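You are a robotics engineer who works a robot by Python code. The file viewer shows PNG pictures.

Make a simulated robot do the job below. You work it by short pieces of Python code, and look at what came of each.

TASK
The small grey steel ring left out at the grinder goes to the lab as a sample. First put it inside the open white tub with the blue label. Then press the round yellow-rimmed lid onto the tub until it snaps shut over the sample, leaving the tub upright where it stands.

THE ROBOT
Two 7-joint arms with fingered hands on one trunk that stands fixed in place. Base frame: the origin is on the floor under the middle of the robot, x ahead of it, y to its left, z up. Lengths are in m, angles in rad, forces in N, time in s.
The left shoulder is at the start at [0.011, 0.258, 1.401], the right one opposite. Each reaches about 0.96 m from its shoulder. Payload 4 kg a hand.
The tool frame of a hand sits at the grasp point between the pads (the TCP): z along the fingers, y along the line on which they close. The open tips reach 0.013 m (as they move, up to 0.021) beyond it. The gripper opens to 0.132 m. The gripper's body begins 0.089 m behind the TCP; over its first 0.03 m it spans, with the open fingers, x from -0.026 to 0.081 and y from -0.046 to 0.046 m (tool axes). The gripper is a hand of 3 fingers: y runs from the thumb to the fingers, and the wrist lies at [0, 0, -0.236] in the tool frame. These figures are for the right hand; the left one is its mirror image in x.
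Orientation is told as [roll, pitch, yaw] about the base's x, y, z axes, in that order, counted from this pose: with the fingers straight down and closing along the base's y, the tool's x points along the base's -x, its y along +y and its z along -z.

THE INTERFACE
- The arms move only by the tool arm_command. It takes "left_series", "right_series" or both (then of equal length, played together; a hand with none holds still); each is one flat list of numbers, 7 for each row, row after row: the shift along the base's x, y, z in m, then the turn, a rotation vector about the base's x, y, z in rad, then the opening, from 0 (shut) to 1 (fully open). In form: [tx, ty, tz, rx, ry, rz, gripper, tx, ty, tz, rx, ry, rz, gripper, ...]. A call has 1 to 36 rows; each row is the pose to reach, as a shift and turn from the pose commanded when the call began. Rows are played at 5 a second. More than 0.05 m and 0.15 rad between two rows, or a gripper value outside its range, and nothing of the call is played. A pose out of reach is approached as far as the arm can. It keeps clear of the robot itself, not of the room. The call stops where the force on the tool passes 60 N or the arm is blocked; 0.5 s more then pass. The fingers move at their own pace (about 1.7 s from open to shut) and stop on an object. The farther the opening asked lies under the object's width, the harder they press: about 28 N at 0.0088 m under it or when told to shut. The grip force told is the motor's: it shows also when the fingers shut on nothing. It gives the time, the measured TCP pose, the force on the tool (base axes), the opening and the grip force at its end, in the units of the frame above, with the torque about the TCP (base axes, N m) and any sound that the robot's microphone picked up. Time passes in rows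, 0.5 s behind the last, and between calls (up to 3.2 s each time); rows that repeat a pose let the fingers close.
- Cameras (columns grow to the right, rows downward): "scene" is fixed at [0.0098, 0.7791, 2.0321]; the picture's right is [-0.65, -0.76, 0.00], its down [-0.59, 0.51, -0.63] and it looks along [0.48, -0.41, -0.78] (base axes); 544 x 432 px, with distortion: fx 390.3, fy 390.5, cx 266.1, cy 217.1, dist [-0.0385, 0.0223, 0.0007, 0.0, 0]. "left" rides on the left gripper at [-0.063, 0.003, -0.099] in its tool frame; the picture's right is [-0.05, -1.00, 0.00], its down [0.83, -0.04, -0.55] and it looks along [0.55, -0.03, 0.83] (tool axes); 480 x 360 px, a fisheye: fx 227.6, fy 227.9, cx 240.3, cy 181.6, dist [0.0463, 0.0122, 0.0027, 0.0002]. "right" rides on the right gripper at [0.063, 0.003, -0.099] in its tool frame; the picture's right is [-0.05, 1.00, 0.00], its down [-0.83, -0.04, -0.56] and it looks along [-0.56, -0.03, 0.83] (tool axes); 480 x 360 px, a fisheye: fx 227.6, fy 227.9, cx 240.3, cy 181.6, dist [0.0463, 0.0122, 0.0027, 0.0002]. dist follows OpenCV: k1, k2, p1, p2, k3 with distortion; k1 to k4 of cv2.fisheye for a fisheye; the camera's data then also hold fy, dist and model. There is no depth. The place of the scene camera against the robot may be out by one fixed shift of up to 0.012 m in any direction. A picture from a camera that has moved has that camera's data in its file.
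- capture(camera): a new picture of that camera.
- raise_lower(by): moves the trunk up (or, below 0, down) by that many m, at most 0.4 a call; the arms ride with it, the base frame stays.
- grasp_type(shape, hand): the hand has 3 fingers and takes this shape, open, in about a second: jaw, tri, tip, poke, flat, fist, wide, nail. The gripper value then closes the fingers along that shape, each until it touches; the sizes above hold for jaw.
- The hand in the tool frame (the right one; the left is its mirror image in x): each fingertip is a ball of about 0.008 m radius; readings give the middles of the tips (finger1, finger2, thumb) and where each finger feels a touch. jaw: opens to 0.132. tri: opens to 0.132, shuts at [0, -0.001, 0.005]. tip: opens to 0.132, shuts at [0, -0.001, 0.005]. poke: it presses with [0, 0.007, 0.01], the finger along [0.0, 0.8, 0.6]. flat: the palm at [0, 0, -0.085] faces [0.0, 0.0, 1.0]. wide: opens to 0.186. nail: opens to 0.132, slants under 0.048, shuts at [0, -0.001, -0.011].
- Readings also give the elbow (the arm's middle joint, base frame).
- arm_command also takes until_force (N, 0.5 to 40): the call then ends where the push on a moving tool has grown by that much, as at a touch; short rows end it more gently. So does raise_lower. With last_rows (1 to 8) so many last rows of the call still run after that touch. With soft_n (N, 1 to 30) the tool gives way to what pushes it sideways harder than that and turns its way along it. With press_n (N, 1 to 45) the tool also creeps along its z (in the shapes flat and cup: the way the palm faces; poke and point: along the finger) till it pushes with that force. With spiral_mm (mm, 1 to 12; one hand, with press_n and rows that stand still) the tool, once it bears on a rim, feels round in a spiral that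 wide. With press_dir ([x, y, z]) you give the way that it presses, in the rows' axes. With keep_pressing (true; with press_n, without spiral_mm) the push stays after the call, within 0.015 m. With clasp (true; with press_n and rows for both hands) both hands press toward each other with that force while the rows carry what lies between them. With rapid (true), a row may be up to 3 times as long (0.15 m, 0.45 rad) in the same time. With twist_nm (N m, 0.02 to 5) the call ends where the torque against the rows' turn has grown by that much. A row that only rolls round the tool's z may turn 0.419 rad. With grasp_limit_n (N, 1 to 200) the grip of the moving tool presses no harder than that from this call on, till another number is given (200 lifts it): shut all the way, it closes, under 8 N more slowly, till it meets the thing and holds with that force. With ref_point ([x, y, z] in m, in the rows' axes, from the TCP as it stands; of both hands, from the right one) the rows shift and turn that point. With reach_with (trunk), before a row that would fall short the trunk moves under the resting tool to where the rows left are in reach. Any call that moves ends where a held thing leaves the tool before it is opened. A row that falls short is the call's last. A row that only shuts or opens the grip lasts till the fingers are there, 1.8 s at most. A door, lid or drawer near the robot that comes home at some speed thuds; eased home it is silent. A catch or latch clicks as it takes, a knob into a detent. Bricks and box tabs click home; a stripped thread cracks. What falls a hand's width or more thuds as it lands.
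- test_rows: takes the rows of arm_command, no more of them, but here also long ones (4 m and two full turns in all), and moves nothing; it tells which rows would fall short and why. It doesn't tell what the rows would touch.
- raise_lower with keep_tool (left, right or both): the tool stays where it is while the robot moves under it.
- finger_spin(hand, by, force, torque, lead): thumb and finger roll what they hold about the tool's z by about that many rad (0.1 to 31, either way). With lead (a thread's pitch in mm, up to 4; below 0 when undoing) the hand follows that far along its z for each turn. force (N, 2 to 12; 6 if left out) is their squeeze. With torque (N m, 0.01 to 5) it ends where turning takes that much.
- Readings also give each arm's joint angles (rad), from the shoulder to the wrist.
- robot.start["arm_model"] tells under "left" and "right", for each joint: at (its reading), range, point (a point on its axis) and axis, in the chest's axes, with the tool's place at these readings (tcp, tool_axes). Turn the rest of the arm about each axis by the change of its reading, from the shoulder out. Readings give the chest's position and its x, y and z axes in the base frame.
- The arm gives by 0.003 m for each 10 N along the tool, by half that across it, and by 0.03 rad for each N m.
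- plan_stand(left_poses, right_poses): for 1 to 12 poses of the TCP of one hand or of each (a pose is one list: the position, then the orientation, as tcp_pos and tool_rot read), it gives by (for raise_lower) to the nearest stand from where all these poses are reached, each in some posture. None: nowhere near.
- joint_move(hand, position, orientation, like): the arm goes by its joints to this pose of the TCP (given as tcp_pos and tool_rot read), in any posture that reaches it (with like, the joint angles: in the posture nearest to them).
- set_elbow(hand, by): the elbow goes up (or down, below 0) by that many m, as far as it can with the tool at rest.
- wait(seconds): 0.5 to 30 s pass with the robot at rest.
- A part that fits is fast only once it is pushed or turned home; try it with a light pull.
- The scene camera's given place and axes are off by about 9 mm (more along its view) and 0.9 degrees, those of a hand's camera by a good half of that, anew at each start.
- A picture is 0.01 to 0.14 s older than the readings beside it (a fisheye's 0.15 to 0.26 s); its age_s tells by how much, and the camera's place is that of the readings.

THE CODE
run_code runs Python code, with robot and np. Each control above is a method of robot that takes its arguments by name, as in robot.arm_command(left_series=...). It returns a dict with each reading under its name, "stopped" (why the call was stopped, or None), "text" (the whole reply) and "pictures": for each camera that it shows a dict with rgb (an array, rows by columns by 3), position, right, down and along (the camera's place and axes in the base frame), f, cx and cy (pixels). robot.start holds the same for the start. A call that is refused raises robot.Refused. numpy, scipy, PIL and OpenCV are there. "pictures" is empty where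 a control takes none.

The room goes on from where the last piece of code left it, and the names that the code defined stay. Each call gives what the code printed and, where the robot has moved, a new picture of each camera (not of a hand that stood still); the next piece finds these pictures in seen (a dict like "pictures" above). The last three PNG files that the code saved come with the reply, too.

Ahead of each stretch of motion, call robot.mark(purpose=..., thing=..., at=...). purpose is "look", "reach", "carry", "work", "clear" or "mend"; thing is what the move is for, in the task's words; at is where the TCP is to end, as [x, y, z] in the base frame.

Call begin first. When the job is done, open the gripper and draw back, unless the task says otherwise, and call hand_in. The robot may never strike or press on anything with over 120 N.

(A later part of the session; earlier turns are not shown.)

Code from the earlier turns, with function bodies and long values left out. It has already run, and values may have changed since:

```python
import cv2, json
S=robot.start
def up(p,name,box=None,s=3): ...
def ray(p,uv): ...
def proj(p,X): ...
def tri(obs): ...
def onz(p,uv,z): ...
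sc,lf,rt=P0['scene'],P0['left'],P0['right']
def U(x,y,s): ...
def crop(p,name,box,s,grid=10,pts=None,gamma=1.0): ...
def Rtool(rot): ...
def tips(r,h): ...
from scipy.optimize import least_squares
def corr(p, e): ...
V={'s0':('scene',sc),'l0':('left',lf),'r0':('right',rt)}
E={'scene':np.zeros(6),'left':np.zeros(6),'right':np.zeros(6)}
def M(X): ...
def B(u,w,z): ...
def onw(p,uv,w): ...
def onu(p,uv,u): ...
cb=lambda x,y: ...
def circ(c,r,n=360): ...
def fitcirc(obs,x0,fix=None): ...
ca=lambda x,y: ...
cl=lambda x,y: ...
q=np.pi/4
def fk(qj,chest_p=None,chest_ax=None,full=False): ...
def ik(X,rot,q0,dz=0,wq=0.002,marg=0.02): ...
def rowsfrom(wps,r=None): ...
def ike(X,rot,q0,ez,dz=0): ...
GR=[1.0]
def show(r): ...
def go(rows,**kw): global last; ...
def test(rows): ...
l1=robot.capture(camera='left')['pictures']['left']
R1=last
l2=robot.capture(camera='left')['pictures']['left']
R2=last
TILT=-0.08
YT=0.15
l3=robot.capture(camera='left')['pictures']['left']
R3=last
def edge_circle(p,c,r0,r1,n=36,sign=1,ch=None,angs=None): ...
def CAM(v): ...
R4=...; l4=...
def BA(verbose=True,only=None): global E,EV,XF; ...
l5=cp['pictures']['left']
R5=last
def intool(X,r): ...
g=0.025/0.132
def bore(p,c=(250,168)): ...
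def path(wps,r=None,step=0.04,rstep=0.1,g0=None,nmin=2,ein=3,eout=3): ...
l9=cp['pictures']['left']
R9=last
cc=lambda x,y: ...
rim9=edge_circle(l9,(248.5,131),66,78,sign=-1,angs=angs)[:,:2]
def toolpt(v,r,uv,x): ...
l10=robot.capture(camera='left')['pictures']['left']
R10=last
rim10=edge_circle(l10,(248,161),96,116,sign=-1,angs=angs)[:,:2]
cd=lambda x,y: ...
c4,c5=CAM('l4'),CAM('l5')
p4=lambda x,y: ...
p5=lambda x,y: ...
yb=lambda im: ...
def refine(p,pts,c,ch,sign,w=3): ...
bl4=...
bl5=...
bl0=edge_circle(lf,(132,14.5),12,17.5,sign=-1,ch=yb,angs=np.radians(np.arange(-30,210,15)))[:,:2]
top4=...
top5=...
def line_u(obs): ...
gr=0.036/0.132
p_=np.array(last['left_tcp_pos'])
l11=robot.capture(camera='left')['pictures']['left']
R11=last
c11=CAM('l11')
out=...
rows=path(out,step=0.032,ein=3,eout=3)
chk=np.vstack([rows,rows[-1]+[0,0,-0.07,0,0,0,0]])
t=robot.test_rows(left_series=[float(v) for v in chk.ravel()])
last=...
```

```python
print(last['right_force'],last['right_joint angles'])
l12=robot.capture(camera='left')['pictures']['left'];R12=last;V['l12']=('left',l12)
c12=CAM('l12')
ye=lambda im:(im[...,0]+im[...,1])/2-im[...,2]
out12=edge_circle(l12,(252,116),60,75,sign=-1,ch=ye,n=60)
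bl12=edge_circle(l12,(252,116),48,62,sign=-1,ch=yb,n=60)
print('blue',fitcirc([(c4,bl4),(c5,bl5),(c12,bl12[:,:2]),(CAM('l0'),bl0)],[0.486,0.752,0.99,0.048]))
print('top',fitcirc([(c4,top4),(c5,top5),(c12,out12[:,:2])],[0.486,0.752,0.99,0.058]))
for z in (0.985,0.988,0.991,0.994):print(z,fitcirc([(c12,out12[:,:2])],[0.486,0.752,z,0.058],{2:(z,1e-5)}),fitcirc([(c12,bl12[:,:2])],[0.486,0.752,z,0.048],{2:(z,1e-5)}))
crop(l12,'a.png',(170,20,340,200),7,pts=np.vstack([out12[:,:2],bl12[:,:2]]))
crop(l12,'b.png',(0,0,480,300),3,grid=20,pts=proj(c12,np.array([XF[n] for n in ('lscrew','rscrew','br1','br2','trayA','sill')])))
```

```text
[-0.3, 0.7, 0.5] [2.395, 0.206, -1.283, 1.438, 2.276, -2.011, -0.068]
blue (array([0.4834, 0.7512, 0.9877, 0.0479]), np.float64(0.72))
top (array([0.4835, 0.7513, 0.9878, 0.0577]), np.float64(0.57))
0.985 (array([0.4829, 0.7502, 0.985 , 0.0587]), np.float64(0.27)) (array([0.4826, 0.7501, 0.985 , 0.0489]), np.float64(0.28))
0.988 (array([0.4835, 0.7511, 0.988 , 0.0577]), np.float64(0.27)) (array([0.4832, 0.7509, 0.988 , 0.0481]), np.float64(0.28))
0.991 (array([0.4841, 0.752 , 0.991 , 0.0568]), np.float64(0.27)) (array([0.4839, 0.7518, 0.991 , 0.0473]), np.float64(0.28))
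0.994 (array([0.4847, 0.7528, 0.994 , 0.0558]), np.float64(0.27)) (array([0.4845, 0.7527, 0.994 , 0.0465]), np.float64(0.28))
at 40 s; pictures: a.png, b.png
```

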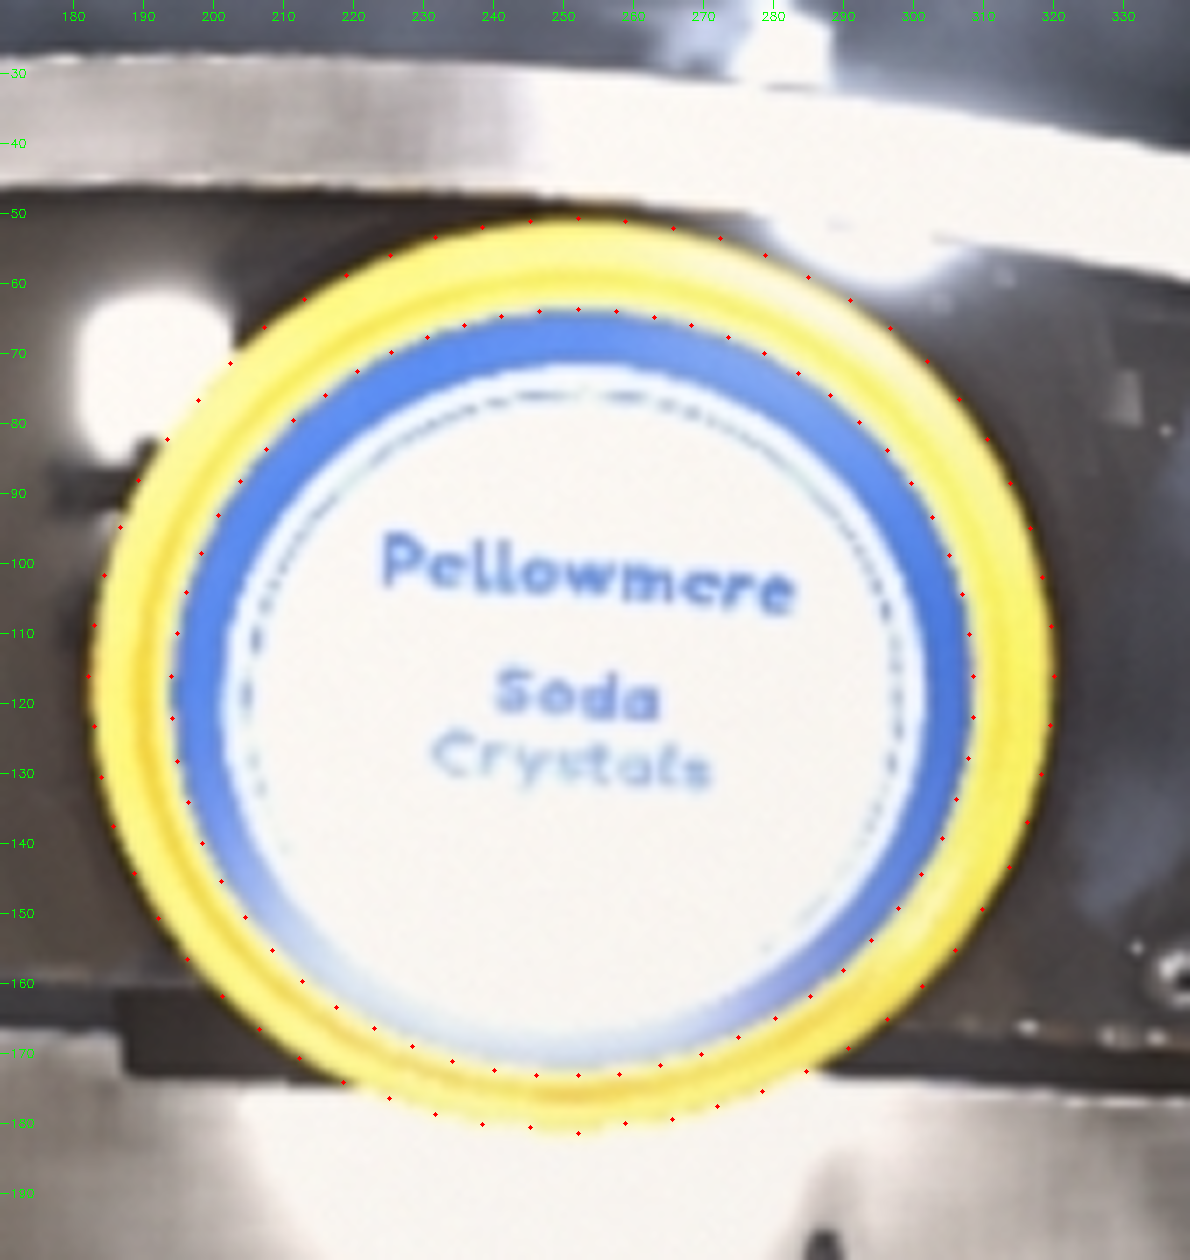

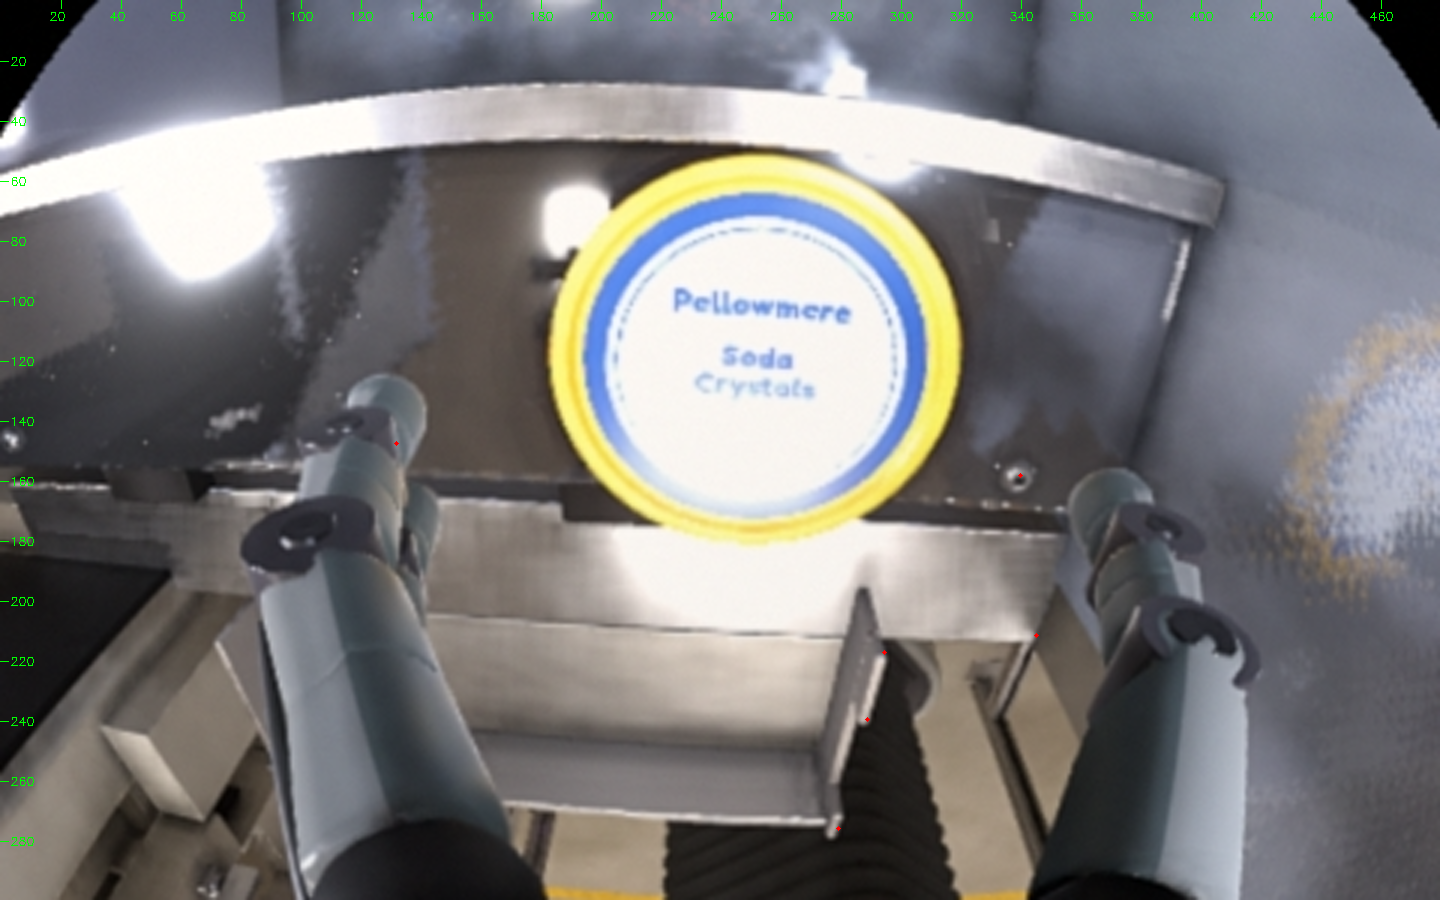

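```python
p_=np.array(last['left_tcp_pos'])
d=np.array([0.4835,0.7512])-p_[:2]
zs=[1.045,1.025,1.008,0.999,0.995,0.992,0.989,0.986]
rows=[np.r_[d*min(1,(i+1)/2),z-p_[2],0,0,0,1.0] for i,z in enumerate(zs)]
robot.mark(purpose='reach',thing='round yellow-rimmed lid',at=[0.4835,0.7512,0.992])
r=go(rows,until_force=3)
l13=robot.capture(camera='left')['pictures']['left'];R13=last;V['l13']=('left',l13)
c13=CAM('l13')
crop(l13,'a.png',(90,30,410,280),4,grid=20,pts=proj(c13,circ([0.4835,0.7512,0.988],0.0577,48)))
```

```text
stopped: stopped in row 8 (left hand): the force on the tool changed by as much as was asked; the commanded pose now lies on the row's line, as far along as the tool got
  t 44.1
  left_tcp_pos [0.4847, 0.751, 0.989]
  left_tool_rot [0.004, 0.004, 0.789]
  left_force [-0.3, 0.2, 2.1]
  left_wrist_torque [-0.05, -0.05, -0.01]
  left_gripper_width 0.1319
  left_grip_force 0.1
  left_fingertips [[-0.0112, 0.0741, 0.0048], [0.0122, 0.0745, 0.0049], [-0.0003, -0.0763, 0.0047]]
  left_joint angles [-0.583, 2.033, -0.03, 0.887, -0.78, 1.272, -1.428]
  left_elbow [0.1694, 0.5635, 1.3191]
  chest position [0.0111, 0.0026, 1.227]
  right_tcp_pos [0.4144, 0.026, 1.3896]
  machine frame [-0.1883  0.8738  0.989 ]
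  + left_touch [[-0.0116, 0.0741, 0.0128], None, [0.0004, -0.0761, 0.0124]]
  + left joints allow a turn about the tool's z of [1.571, -4.887]
  + stopped in row 8 (left hand) the force on the tool changed by as much as was asked; the commanded pose now lies on the row's line, as far along as the tool got
at 44 s; pictures: scene, left, a.png
```

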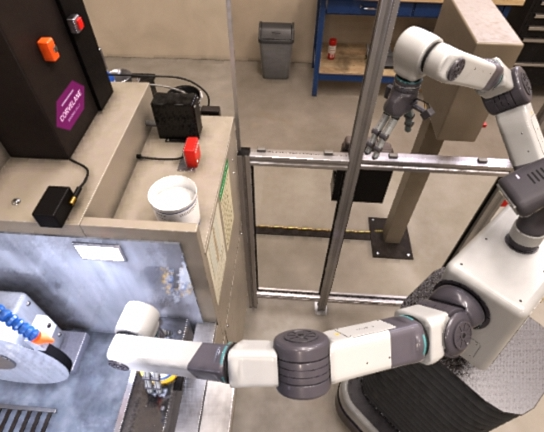

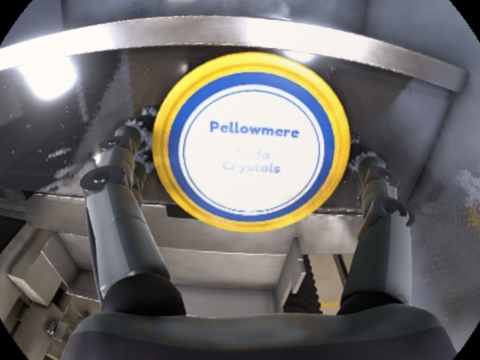

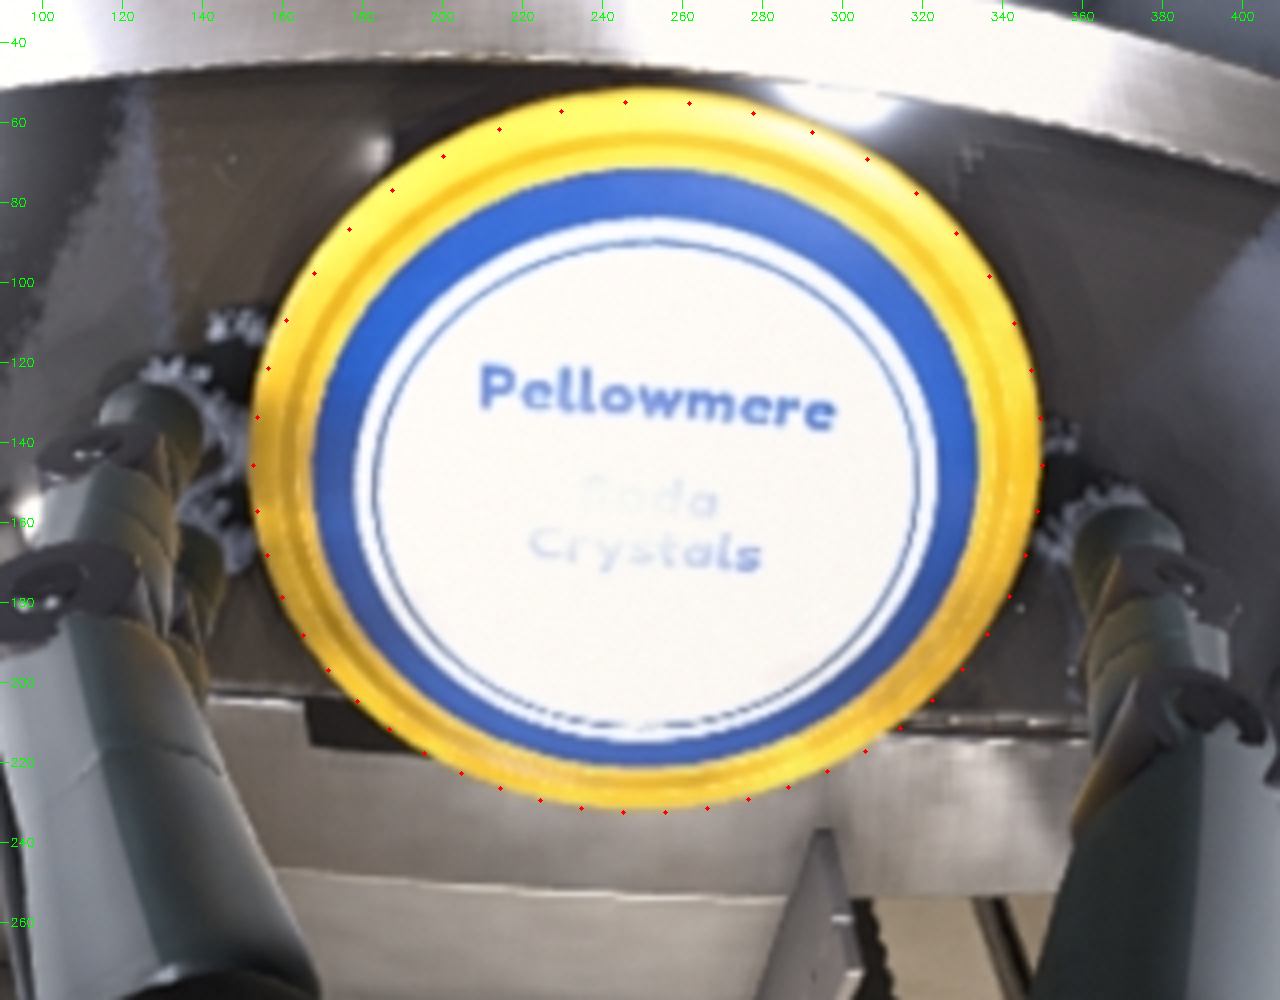

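```python
def lidfit(p,v,r,c=(251,143),show_=True):
    cam=corr(p,E['left'])
    o=edge_circle(p,c,82,108,sign=-1,ch=ye,n=72);b=edge_circle(p,(251,146),68,90,sign=-1,ch=yb,n=72)
    o=o[o[:,2]>0.4*np.median(o[:,2])][:,:2];b=b[b[:,2]>0.4*np.median(b[:,2])][:,:2]
    X=np.array(r['left_tcp_pos'])
    fo=fitcirc([(cam,o)],[X[0],X[1],X[2],0.0577],{3:(0.0577,1e-5)});fb=fitcirc([(cam,b)],[X[0],X[1],X[2],0.048],{3:(0.048,1e-5)})
    if show_:print('outer',fo,intool(fo[0][:3],r).round(4),'blue',fb,intool(fb[0][:3],r).round(4))
    return o,b
o13,b13=lidfit(l13,'l13',R13)
print(fitcirc([(c12,out12[:,:2]),(c13,o13)],[0.486,0.752,0.99,0.058]),fitcirc([(c12,bl12[:,:2]),(c13,b13)],[0.486,0.752,0.99,0.048]))
```

```text
outer (array([0.4841, 0.7527, 0.9883, 0.0577]), np.float64(0.19)) [-0.0008  0.0016  0.0007] blue (array([0.4843, 0.7529, 0.9884, 0.048 ]), np.float64(0.1)) [-0.0011  0.0016  0.0006]
(array([0.4833, 0.7515, 0.9861, 0.0588]), np.float64(0.74)) (array([0.4826, 0.7506, 0.9836, 0.0499]), np.float64(0.85))
at 44 s; pictures: none, as the robot has not moved
```

```python
gl=0.110/0.132
dd=[-0.0005,0.0016,0.0004]
rows=[np.r_[dd,0,0,0,0.122/0.132],np.r_[dd,0,0,0,gl],np.r_[dd,0,0,0,gl]]
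robot.mark(purpose='reach',thing='round yellow-rimmed lid',at=[0.4842,0.7526,0.989])
r=go(rows)
l14=robot.capture(camera='left')['pictures']['left'];R14=last
o14,b14=lidfit(l14,'l14',R14)
crop(l14,'a.png',(90,30,410,280),4,grid=20)
```

```text
stopped: None
  t 45.2
  left_tcp_pos [0.4846, 0.7497, 0.9934]
  left_tool_rot [0.004, 0.004, 0.789]
  left_force [0.2, -1.0, 4.9]
  left_wrist_torque [-0.02, -0.02, 0.0]
  left_gripper_width 0.1197
  left_grip_force 28.2
  left_fingertips [[-0.0117, 0.0624, 0.0086], [0.0119, 0.0622, 0.008], [-0.0001, -0.0632, 0.0069]]
  left_joint angles [-0.581, 2.032, -0.03, 0.881, -0.778, 1.276, -1.431]
  left_elbow [0.1694, 0.5635, 1.3191]
  chest position [0.0119, 0.0009, 1.2274]
  right_tcp_pos [0.4145, 0.0256, 1.3895]
  machine frame [-0.1875  0.8728  0.9934]
  + left_mean force [0.37, -0.41, 6.15]
  + left_touch [[-0.011, 0.0589, 0.0064], [0.0098, 0.0605, 0.009], [-0.0004, -0.0596, 0.0074]]
  + right_mean force [-0.27, 0.04, 0.37]
  + left joints allow a turn about the tool's z of [1.571, -4.887]
outer (array([0.4846, 0.7535, 0.9875, 0.0577]), np.float64(0.69)) [-0.0027  0.0027  0.0059] blue (array([0.4848, 0.7537, 0.9877, 0.048 ]), np.float64(0.21)) [-0.003   0.0027  0.0057]
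at 45 s; pictures: scene, left, a.png
```

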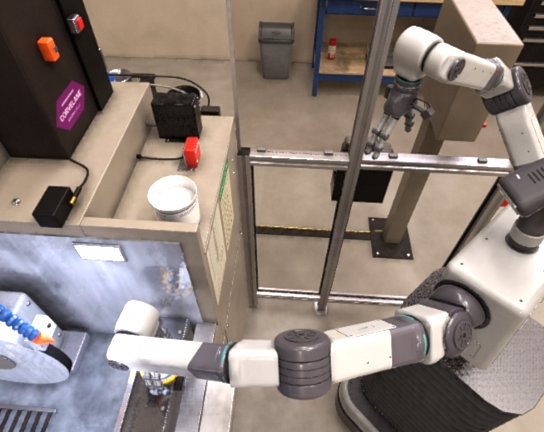

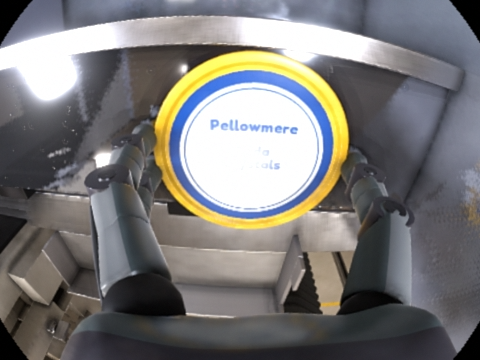

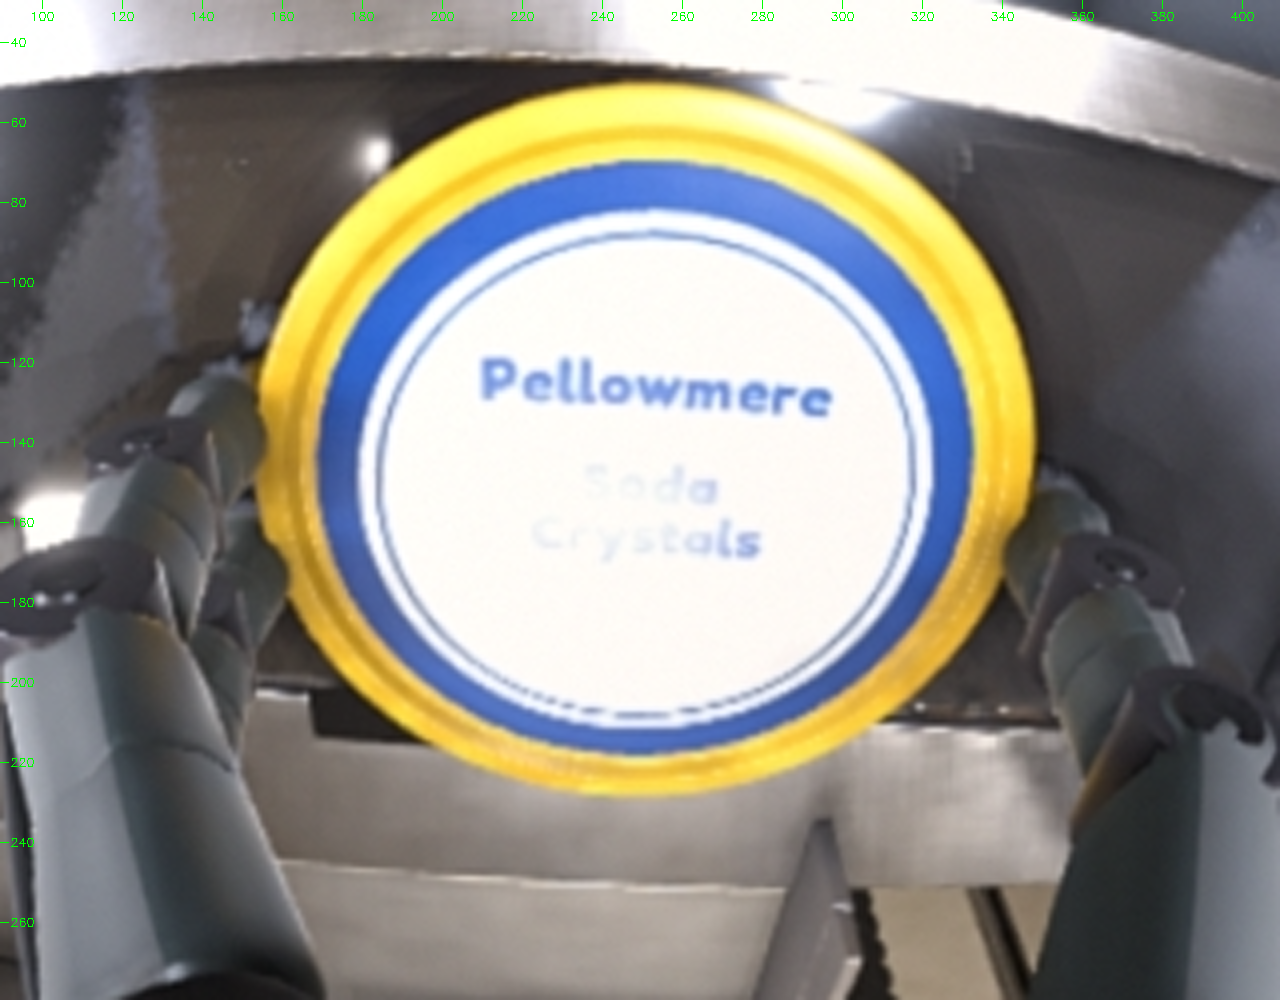

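```python
robot.mark(purpose='carry',thing='round yellow-rimmed lid',at=[0.4846,0.7497,1.005])
r=go([np.r_[0,0,z,0,0,0,gl] for z in (0.003,0.007,0.011,0.014,0.016,0.016)])
l15=robot.capture(camera='left')['pictures']['left'];R15=last
o15,b15=lidfit(l15,'l15',R15)
crop(l15,'a.png',(90,30,410,280),4,grid=20)
```

```text
stopped: None
  t 46.9
  left_tcp_pos [0.4847, 0.752, 1.0054]
  left_tool_rot [0.006, 0.004, 0.789]
  left_force [-0.1, -0.1, 0.8]
  left_wrist_torque [-0.02, 0.0, -0.01]
  left_gripper_width 0.115
  left_grip_force 16.4
  left_fingertips [[-0.0115, 0.0641, 0.0054], [0.0121, 0.0639, 0.0074], [0.0004, -0.0639, 0.0059]]
  left_joint angles [-0.55, 2.04, -0.04, 0.88, -0.787, 1.302, -1.429]
  left_elbow [0.1638, 0.5626, 1.3252]
  chest position [0.012, 0.004, 1.2276]
  right_tcp_pos [0.4144, 0.0259, 1.3897]
  machine frame [-0.189   0.8745  1.0054]
  + left_touch [[-0.0116, 0.0596, 0.007], [0.0099, 0.0578, 0.0072], [-0.0018, -0.0567, 0.0053]]
  + left joints allow a turn about the tool's z of [1.571, -4.887]
outer (array([0.4835, 0.7556, 1.0028, 0.0577]), np.float64(0.5)) [-0.0017  0.0034  0.0026] blue (array([0.4836, 0.7558, 1.0029, 0.048 ]), np.float64(0.22)) [-0.0019  0.0034  0.0025]
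at 47 s; pictures: scene, left, a.png
```

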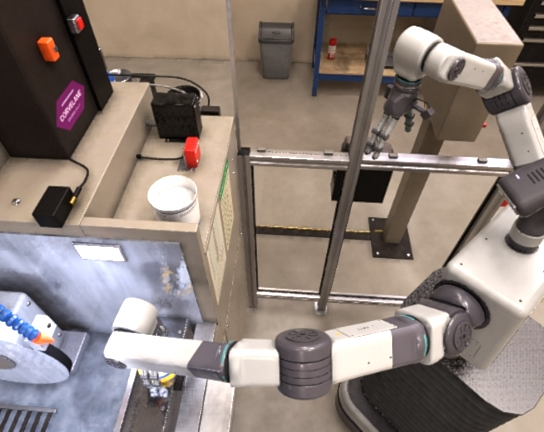

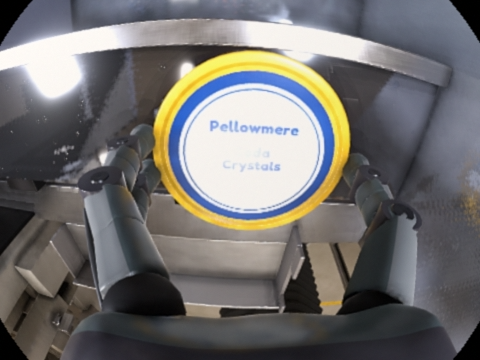

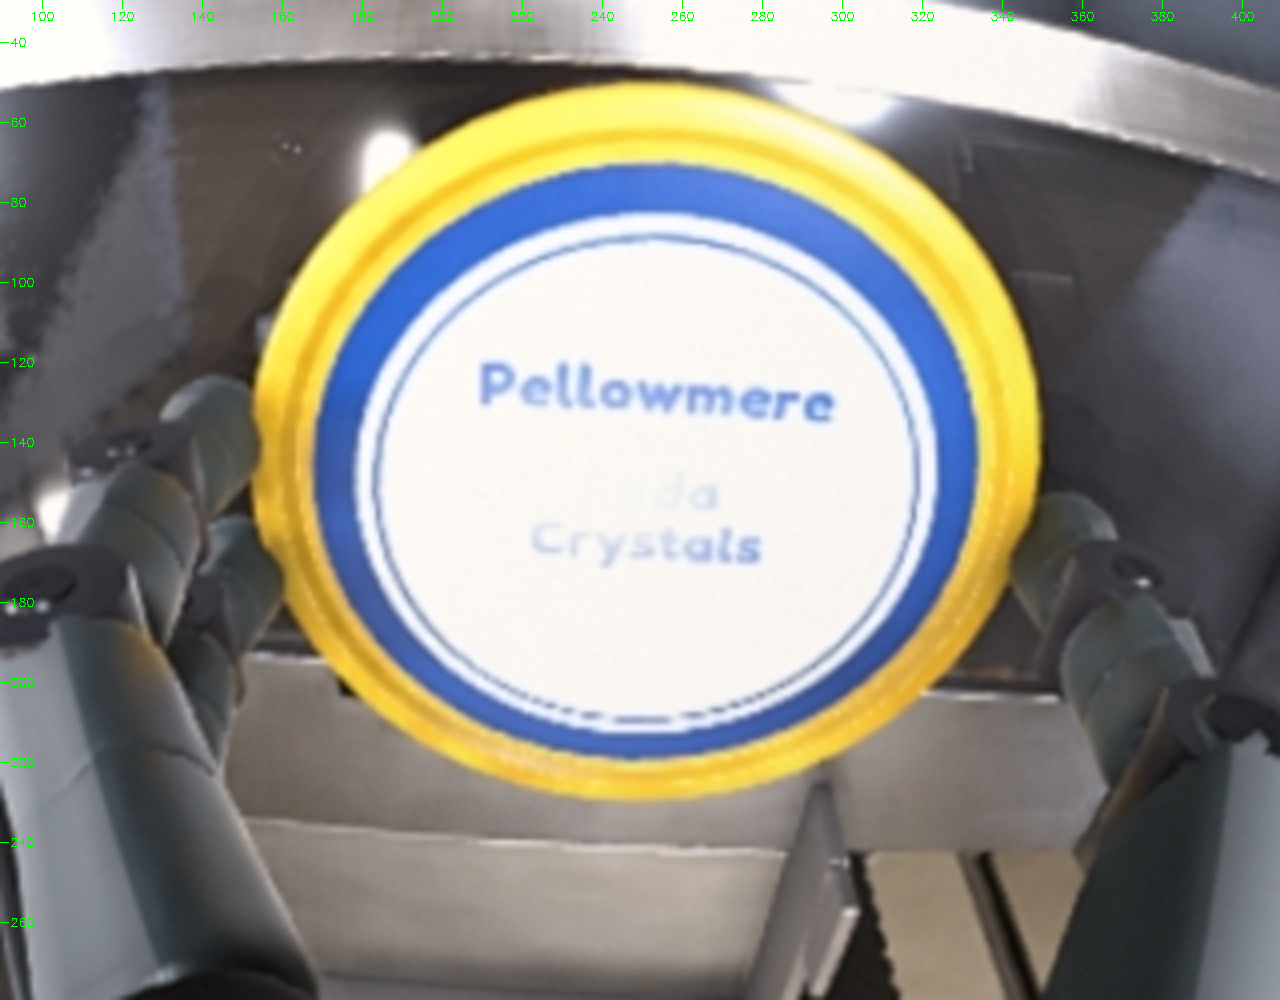

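```python
def posefit(p,r,pts,rad):
    cam=corr(p,E['left']);Rt=Rtool(r['left_tool_rot']);P=np.array(r['left_tcp_pos'])
    rays=[ray(cam,uv) for uv in pts];O=(rays[0][0]-P)@Rt;D=np.array([d@Rt for _,d in rays])
    def f(x):
        n=np.array([x[3],x[4],1.]);n/=np.linalg.norm(n)
        t=((x[:3]-O)@n)/(D@n);X=O+D*t[:,None]
        return (np.linalg.norm(X-x[:3],axis=1)-rad)/t*228
    o=least_squares(f,[0,0,0.003,0,0],x_scale=0.01,loss='soft_l1',f_scale=0.3);return o.x.round(4),np.std(o.fun).round(2)
for nm,p,r,b in [('on table',l13,R13,b13),('closed',l14,R14,b14),('lifted',l15,R15,b15)]:
    print(nm,posefit(p,r,b,0.048),r['left_tool_rot'])
print('hover',posefit(l12,R12,bl12[:,:2],0.048))
robot.mark(purpose='carry',thing='round yellow-rimmed lid',at=[0.622,0.541,1.395])
r=robot.raise_lower(by=0.205);last=r;show(r);print(r['chest axes'],r['trunk travel left (down, up)'])
l16=robot.capture(camera='left')['pictures']['left'];R16=last
o16,b16=lidfit(l16,'l16',R16);print(posefit(l16,R16,b16,0.048))
```

```text
on table (array([-0.0011,  0.0016,  0.0008,  0.    , -0.0015]), np.float64(0.09)) [0.004, 0.004, 0.789]
closed (array([-0.003 ,  0.0024,  0.0057,  0.0011,  0.0099]), np.float64(0.11)) [0.004, 0.004, 0.789]
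lifted (array([-0.0019,  0.0033,  0.0021, -0.0144,  0.0055]), np.float64(0.08)) [0.006, 0.004, 0.789]
hover (array([ 0.0006, -0.0035,  0.0706,  0.0302,  0.0178]), np.float64(0.14))
stopped: None
  t 50.0
  left_tcp_pos [0.4853, 0.7514, 1.2095]
  left_tool_rot [0.006, -0.003, 0.789]
  left_force [-0.4, -0.1, 0.0]
  left_wrist_torque [0.01, -0.01, -0.04]
  left_gripper_width 0.115
  left_grip_force 16.3
  left_fingertips [[-0.0115, 0.0641, 0.0054], [0.0121, 0.0639, 0.0074], [0.0004, -0.0639, 0.0059]]
  left_joint angles [-0.895, 2.142, 0.003, 0.721, -0.585, 1.302, -1.494]
  left_elbow [0.1717, 0.5444, 1.5226]
  chest position [-0.0265, 0.0039, 1.4322]
  right_tcp_pos [0.4157, 0.0271, 1.5932]
  machine frame [-0.1882  0.8745  1.2095]
  + left_touch [[-0.0115, 0.0587, 0.0074], [0.0095, 0.0579, 0.0074], [-0.0004, -0.057, 0.0048]]
[[1.0, 0.0, -0.003], [0.0, 1.0, -0.0026], [0.003, 0.0026, 1.0]] [-0.46, 0.002]
outer (array([0.485 , 0.755 , 1.2052, 0.0577]), np.float64(3.09)) [-0.0023  0.0027  0.0043] blue (array([0.4856, 0.7553, 1.2057, 0.048 ]), np.float64(0.28)) [-0.003   0.0025  0.0038]
(array([-0.003 ,  0.0024,  0.0033, -0.0137,  0.004 ]), np.float64(0.11))
at 50 s; pictures: scene, right, left
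```

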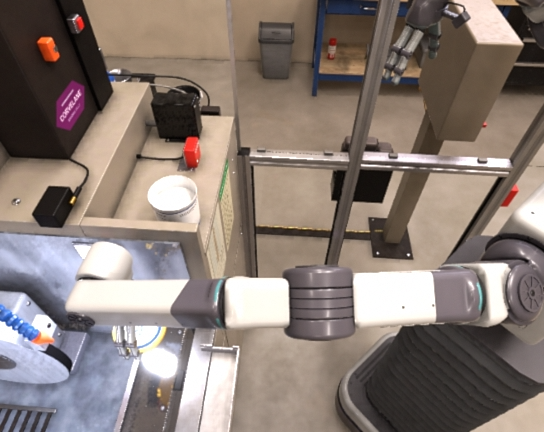

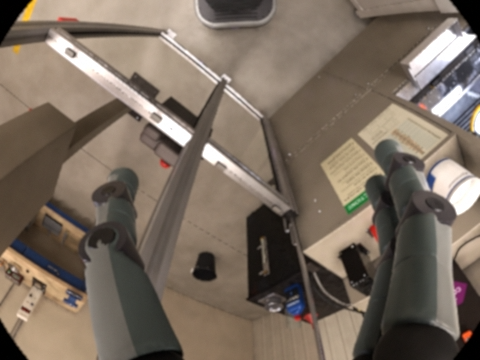

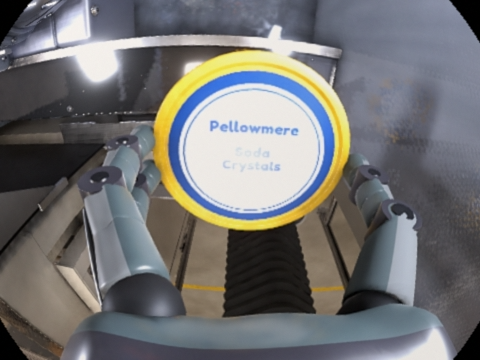

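```python
print(cv2.fitEllipse(b15.astype(np.float32)),cv2.fitEllipse(b16.astype(np.float32)))
for nm,p,r in [('l0',lf,S),('l1',l1,R1),('l2',l2,R2),('l3',l3,R3),('l4',l4,R4),('l5',l5,R5),('l9',l9,R9),('l10',l10,R10),('l11',l11,R11),('l12',l12,R12),('l13',l13,R13),('l14',l14,R14),('l15',l15,R15),('l16',l16,R16),('seen',seen['left'],last)]:
    Rt=Rtool(r['left_tool_rot'])
    print(nm,intool(p['position'],r).round(4),(np.array(p['right'])@Rt).round(4),(np.array(p['along'])@Rt).round(4))
for z in (1.395,1.405,1.415,1.425):
  for tilt in (0,-0.015):
    W=[(B(-0.17,0.80,1.36),[0,tilt,0.6],gl),(B(-0.11,0.77,1.425),[0,tilt,0.45],gl),(B(0,0.79,1.425),[0,tilt,0.25],gl),([0.6215,0.5405,z],[0,tilt,YT],gl)]
    print(z,tilt,robot.test_rows(left_series=rowsfrom(W))['text'].split('\n')[0])
```

```text
((250.8491973876953, 144.86399841308594), (149.2449951171875, 166.59481811523438), 85.2112045288086) ((250.8419952392578, 144.9450225830078), (149.22389221191406, 166.6656036376953), 85.3338394165039)
l0 [-0.0619  0.002  -0.0976] [-5.300e-02 -9.986e-01 -5.000e-04] [ 0.5522 -0.0298  0.8332]
l1 [-0.0632  0.0039 -0.0986] [-5.220e-02 -9.986e-01 -7.000e-04] [ 0.5528 -0.0295  0.8328]
l2 [-0.0632  0.0043 -0.0978] [-5.010e-02 -9.987e-01 -5.000e-04] [ 0.5555 -0.0283  0.8311]
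l3 [-0.0646  0.0039 -0.0979] [-5.390e-02 -9.985e-01 -4.000e-04] [ 0.5548 -0.0303  0.8314]
l4 [-0.0616  0.0041 -0.0976] [-5.150e-02 -9.987e-01 -1.000e-04] [ 0.5525 -0.0286  0.833 ]
l5 [-0.063   0.0052 -0.0991] [-0.0516 -0.9986  0.0016] [ 0.5542 -0.0274  0.832 ]
l9 [-0.0627  0.0027 -0.0977] [-0.0521 -0.9987 -0.0015] [ 0.553  -0.0302  0.8327]
l10 [-0.0625  0.0043 -0.0985] [-5.060e-02 -9.987e-01  1.000e-04] [ 0.5558 -0.0282  0.8309]
l11 [-0.0624  0.0029 -0.0982] [-0.0523 -0.9986  0.001 ] [ 0.5557 -0.0282  0.831 ]
l12 [-0.062   0.0016 -0.0968] [-0.0533 -0.9986 -0.0021] [ 0.5551 -0.0314  0.8311]
l13 [-0.0621  0.0035 -0.0997] [-5.350e-02 -9.986e-01 -1.000e-04] [ 0.5544 -0.0297  0.8316]
l14 [-0.0634  0.0044 -0.0973] [-5.300e-02 -9.986e-01  1.000e-04] [ 0.5541 -0.0293  0.8319]
l15 [-0.0624  0.0052 -0.099 ] [-0.0495 -0.9988 -0.0011] [ 0.5552 -0.0284  0.8312]
l16 [-0.0637  0.0045 -0.0977] [-0.0513 -0.9987 -0.0019] [ 0.5564 -0.0301  0.8305]
seen [-0.0637  0.0045 -0.0977] [-0.0513 -0.9987 -0.0019] [ 0.5564 -0.0301  0.8305]
1.395 0 every row is in reach
1.395 -0.015 every row is in reach
1.405 0 every row is in reach
1.405 -0.015 every row is in reach
1.415 0 every row is in reach
1.415 -0.015 every row is in reach
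1.425 0 every row is in reach
1.425 -0.015 every row is in reach
at 50 s; pictures: scene
```

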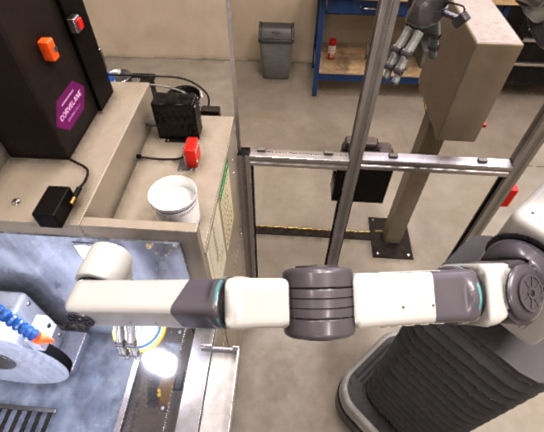

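```python
angs=np.radians(np.r_[np.arange(182,360,6),np.arange(0,22,6),np.arange(54,120,6)])
rim11=edge_circle(l11,(250.5,129.5),67,80,sign=-1,angs=angs)[:,:2]
def posefit_b(cam,pts,rad,x0):
    rays=[ray(cam,uv) for uv in pts];O=rays[0][0];D=np.array([d for _,d in rays])
    def f(x):
        n=np.array([x[3],x[4],1.]);n/=np.linalg.norm(n)
        t=((x[:3]-O)@n)/(D@n);X=O+D*t[:,None]
        return (np.linalg.norm(X-x[:3],axis=1)-rad)/t*228
    o=least_squares(f,list(x0)+[0,0],x_scale=0.01,loss='soft_l1',f_scale=0.5);return o.x.round(4),np.std(o.fun).round(2),o.fun
for nm,p,pts in [('l9',l9,rim9),('l10',l10,rim10),('l11',l11,rim11)]:
    cam=corr(p,E['left'])
    print(nm,cam['position'].round(4),fitcirc([(cam,pts)],[0.624,0.543,1.382,0.0552],{3:(0.0552,1e-5)}))
    a=posefit_b(cam,pts,0.0552,[0.624,0.543,1.382]);print('   ',a[:2]);print('   ',a[2].round(1))
s17=robot.capture(camera='scene')['pictures']['scene']
from scipy.ndimage import gaussian_filter
a_=sc['rgb'][170:225,140:205].mean(2).astype(np.float32);b_=s17['rgb'][170:225,140:205].mean(2).astype(np.float32)
print('tub shift in scene px',cv2.phaseCorrelate(a_,b_))
crop(s17,'a.png',(130,155,220,235),10,gamma=1.6);crop(sc,'b.png',(130,155,220,235),10,gamma=1.6)
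crop(seen['right'] if 'right' in seen else rt,'c.png',(400,130,480,230),10,gamma=1.6)
```

```text
l9 [0.6737 0.5608 1.5404] (array([0.6233, 0.5429, 1.3821, 0.0552]), np.float64(0.89))
    (array([ 0.6233,  0.5431,  1.3821, -0.0018,  0.0091]), np.float64(0.91))
    [ 0.1 -0.1  0.2 -0.  -1.3  0.7 -0.1 -0.8  0.1  0.1 -0.8  0.2  0.8  0.3
  0.3  0.3  0.   0.1  0.3 -0.2 -4.6 -0.8 -1.5 -0.8  0.   0.5  0.2  0.2
  0.1  0.1  2.8  0.1 -0.4 -0.2 -0.  -0.2 -0.3  0.2 -0.3  0.  -0.1  0.2
  0.4  0.3 -0.4]
l10 [0.6754 0.5588 1.4748] (array([0.6239, 0.5433, 1.3826, 0.0552]), np.float64(1.17))
    (array([ 0.624 ,  0.5433,  1.3826,  0.0041, -0.0032]), np.float64(1.25))
    [ 0.3  0.6  0.3 -0.1 -0.3 -0.6 -2.1 -0.3 -0.8  0.5 -0.3  0.   0.4  0.2
  0.2  0.3  0.6  0.4  0.4  0.2 -0.8  0.3 -7.1 -0.7 -0.4  0.1 -0.1  0.1
 -0.2 -0.2 -0.  -0.4 -0.2  0.2  1.2  3.5  1.9 -3.5 -0.2  0.2 -0.1  0.
 -0.1 -0.3  0.  -0.2  0.   0.1  0.3 -0.3  0.4  0.3 -0.   0.1 -0.1 -0.4
  0.1]
l11 [0.6731 0.5591 1.5385] (array([0.624 , 0.5418, 1.3834, 0.0552]), np.float64(0.32))
    (array([6.2400e-01, 5.4180e-01, 1.3833e+00, 3.0000e-03, 9.0000e-04]), np.float64(0.33))
    [-0.3  0.2  0.4 -0.  -0.1 -0.2  0.3 -1.1  0.3  0.4 -0.5 -0.3  0.2  0.2
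  0.5  0.1  0.1  0.  -0.3  0.3 -0.5 -0.9 -0.3  0.3  0.2  0.1 -0.3  0.1
  0.1  0.3  0.2  0.  -0.3 -0.1 -0.1 -0.  -0.1 -0.2  0.3  0.1  0.   0.1
  0.1  0.2 -0.6]
tub shift in scene px ((0.27010245152055745, -0.0224279525947928), 1.020534928198214)
at 50 s; pictures: a.png, b.png, c.png
```

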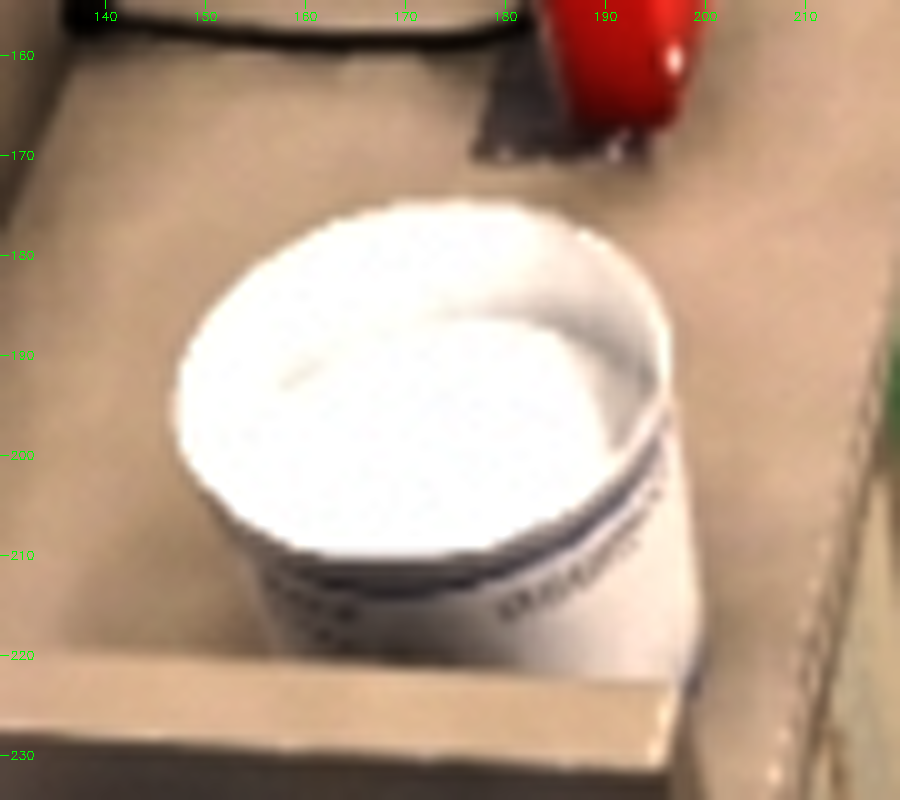

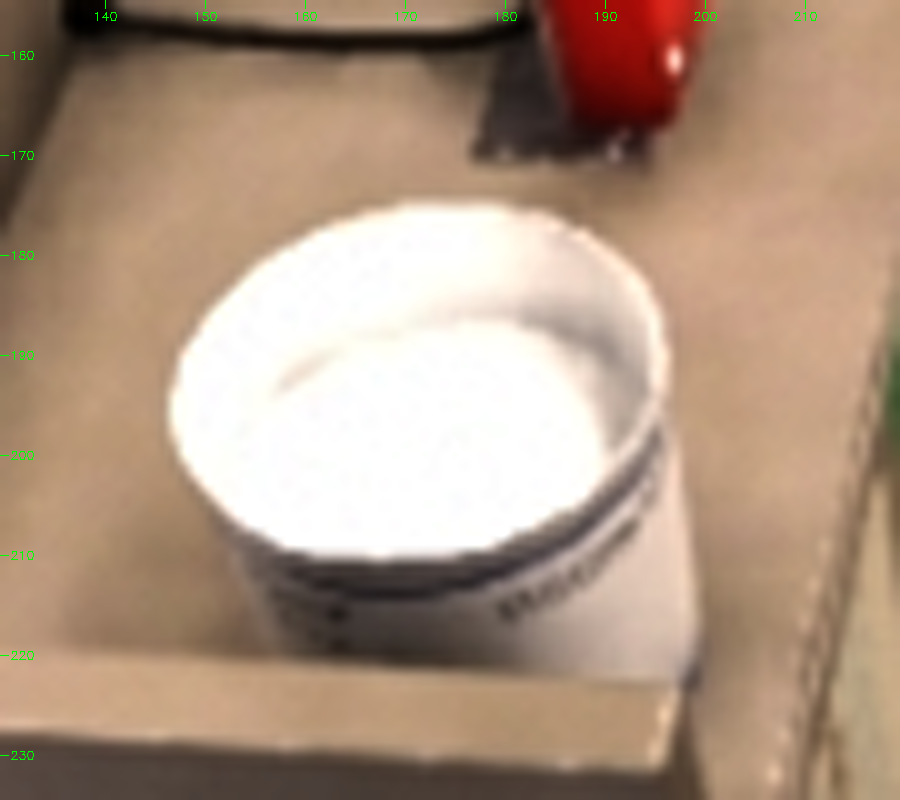

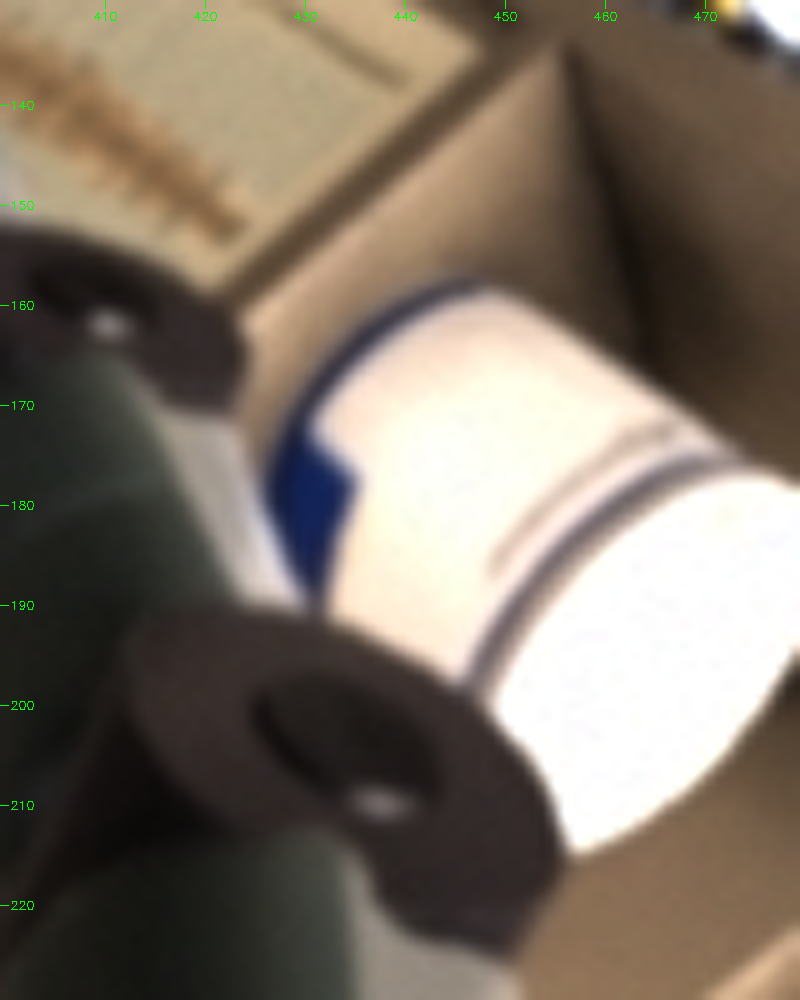

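```python
TUB=np.array([0.6240,0.5419,1.383]);LO=np.array([-0.0022,0.0018,0.0028])
rotT=[-0.002,0.012,YT]
Xl=TUB-Rtool(rotT)@LO;Xl[2]=1.408;print(Xl,M(Xl))
rows=path([(B(-0.185,0.848,1.31),[0,0,0.70],gl),(B(-0.168,0.815,1.398),[0,0,0.57],gl),(B(-0.11,0.798,1.432),[0,0,0.43],gl),(B(-0.02,0.803,1.43),[0,0.005,0.27],gl),(Xl,rotT,gl)],step=0.022,ein=4,eout=4)
rows[:,6]=gl
t=robot.test_rows(left_series=[float(v) for v in rows.ravel()]);print(len(rows),t['text'])
print(M(rows[:,:3]+last['left_tcp_pos']))
if 'every row is in reach' in t['text']:
    robot.mark(purpose='carry',thing='round yellow-rimmed lid',at=[float(Xl[0]),float(Xl[1]),1.394])
    r=go(rows)
```

```text
[0.62212628 0.53980204 1.408     ] [0.0582 0.8216 1.408 ]
23 every row is in reach
left fingertips at the last pose, as now bent (base frame): [[0.624, 0.606, 1.403], [0.6, 0.601, 1.403], [0.631, 0.477, 1.404]]
[[-0.1884  0.8733  1.215 ]
 [-0.1887  0.8709  1.2259]
 [-0.1888  0.8669  1.2421]
 [-0.1882  0.8613  1.2636]
 [-0.1871  0.8554  1.2848]
 [-0.1854  0.8492  1.3058]
 [-0.1834  0.8427  1.3273]
 [-0.1809  0.8353  1.3498]
 [-0.1772  0.8273  1.3713]
 [-0.1718  0.8192  1.39  ]
 [-0.1628  0.8114  1.4049]
 [-0.1453  0.805   1.4193]
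 [-0.1236  0.8002  1.4297]
 [-0.1031  0.7972  1.432 ]
 [-0.0816  0.7966  1.4318]
 [-0.0588  0.798   1.4313]
 [-0.036   0.8007  1.4306]
 [-0.0143  0.8039  1.4296]
 [ 0.0068  0.8078  1.4261]
 [ 0.0276  0.8126  1.4199]
 [ 0.043   0.8168  1.4142]
 [ 0.0532  0.82    1.4101]
 [ 0.0582  0.8216  1.408 ]]
stopped: None
  t 55.8
  left_tcp_pos [0.6221, 0.5413, 1.4094]
  left_tool_rot [-0.003, 0.017, 0.152]
  left_force [0.0, -0.3, 0.2]
  left_wrist_torque [-0.02, -0.03, 0.02]
  left_gripper_width 0.1124
  left_grip_force 9.5
  left_fingertips [[-0.0121, 0.0633, 0.0059], [0.0124, 0.0632, 0.0061], [0.0006, -0.0641, 0.0061]]
  left_joint angles [-0.97, 2.571, 0.26, 0.422, -0.541, 1.723, -1.838]
  left_elbow [0.2666, 0.4337, 1.5709]
  chest position [-0.0255, 0.0036, 1.4305]
  right_tcp_pos [0.415, 0.0263, 1.595]
  machine frame [0.0571 0.8226 1.4094]
  + left_touch [[-0.0106, 0.0582, 0.0061], [0.0094, 0.0563, 0.0063], [-0.0008, -0.059, 0.0039]]
  + left joints allow a turn about the tool's z of [1.047, -4.712]
at 56 s; pictures: scene, left
```

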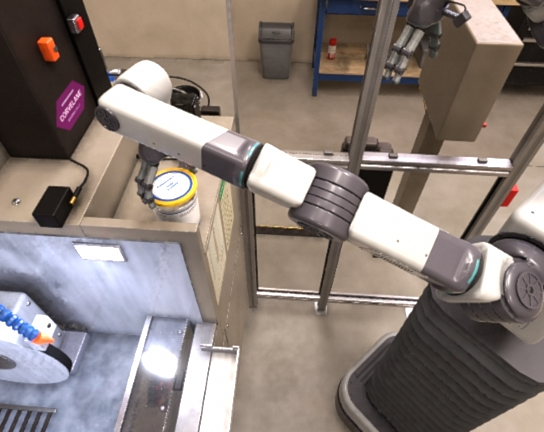

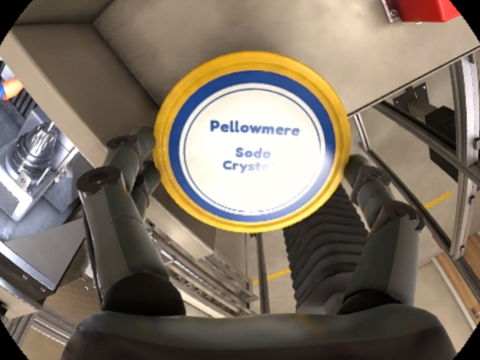

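```python
l17=robot.capture(camera='left')['pictures']['left'];R17=last
s18=robot.capture(camera='scene')['pictures']['scene']
o17,b17=lidfit(l17,'l17',R17);print(posefit(l17,R17,b17,0.048),cv2.fitEllipse(b17.astype(np.float32)))
print('cam in tool',intool(l17['position'],R17).round(4))
cS=CAM('s0')
rimS=edge_circle(s17,(172,192),15,28,sign=-1,ch=lambda im:im[...,2],n=48)
print('tub in scene',fitcirc([(cS,rimS[:,:2])],[0.624,0.542,1.383,0.0555],{2:(1.383,1e-5)}))
crop(s18,'a.png',(130,150,220,235),12,pts=np.vstack([proj(cS,circ([0.624,0.5419,1.4066],0.048,36)),proj(cS,circ([0.624,0.5419,1.383],0.0552,36))]),gamma=1.3)
crop(l17,'b.png',(0,0,480,300),3,grid=20)
crop(l11,'c.png',(0,0,480,300),3,grid=20)
```

```text
outer (array([0.6231, 0.5419, 1.4073, 0.0577]), np.float64(0.91)) [-0.0011  0.0004  0.0021] blue (array([0.624 , 0.542 , 1.4079, 0.048 ]), np.float64(0.87)) [-0.002   0.0004  0.0015]
(array([-0.0019,  0.0008,  0.0023,  0.0202, -0.0308]), np.float64(0.65)) ((251.99659729003906, 146.38377380371094), (152.9725341796875, 167.78196716308594), 89.26912689208984)
cam in tool [-0.0621  0.0028 -0.0974]
tub in scene (array([0.6249, 0.5416, 1.383 , 0.0557]), np.float64(1.05))
at 56 s; pictures: a.png, b.png, c.png
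```

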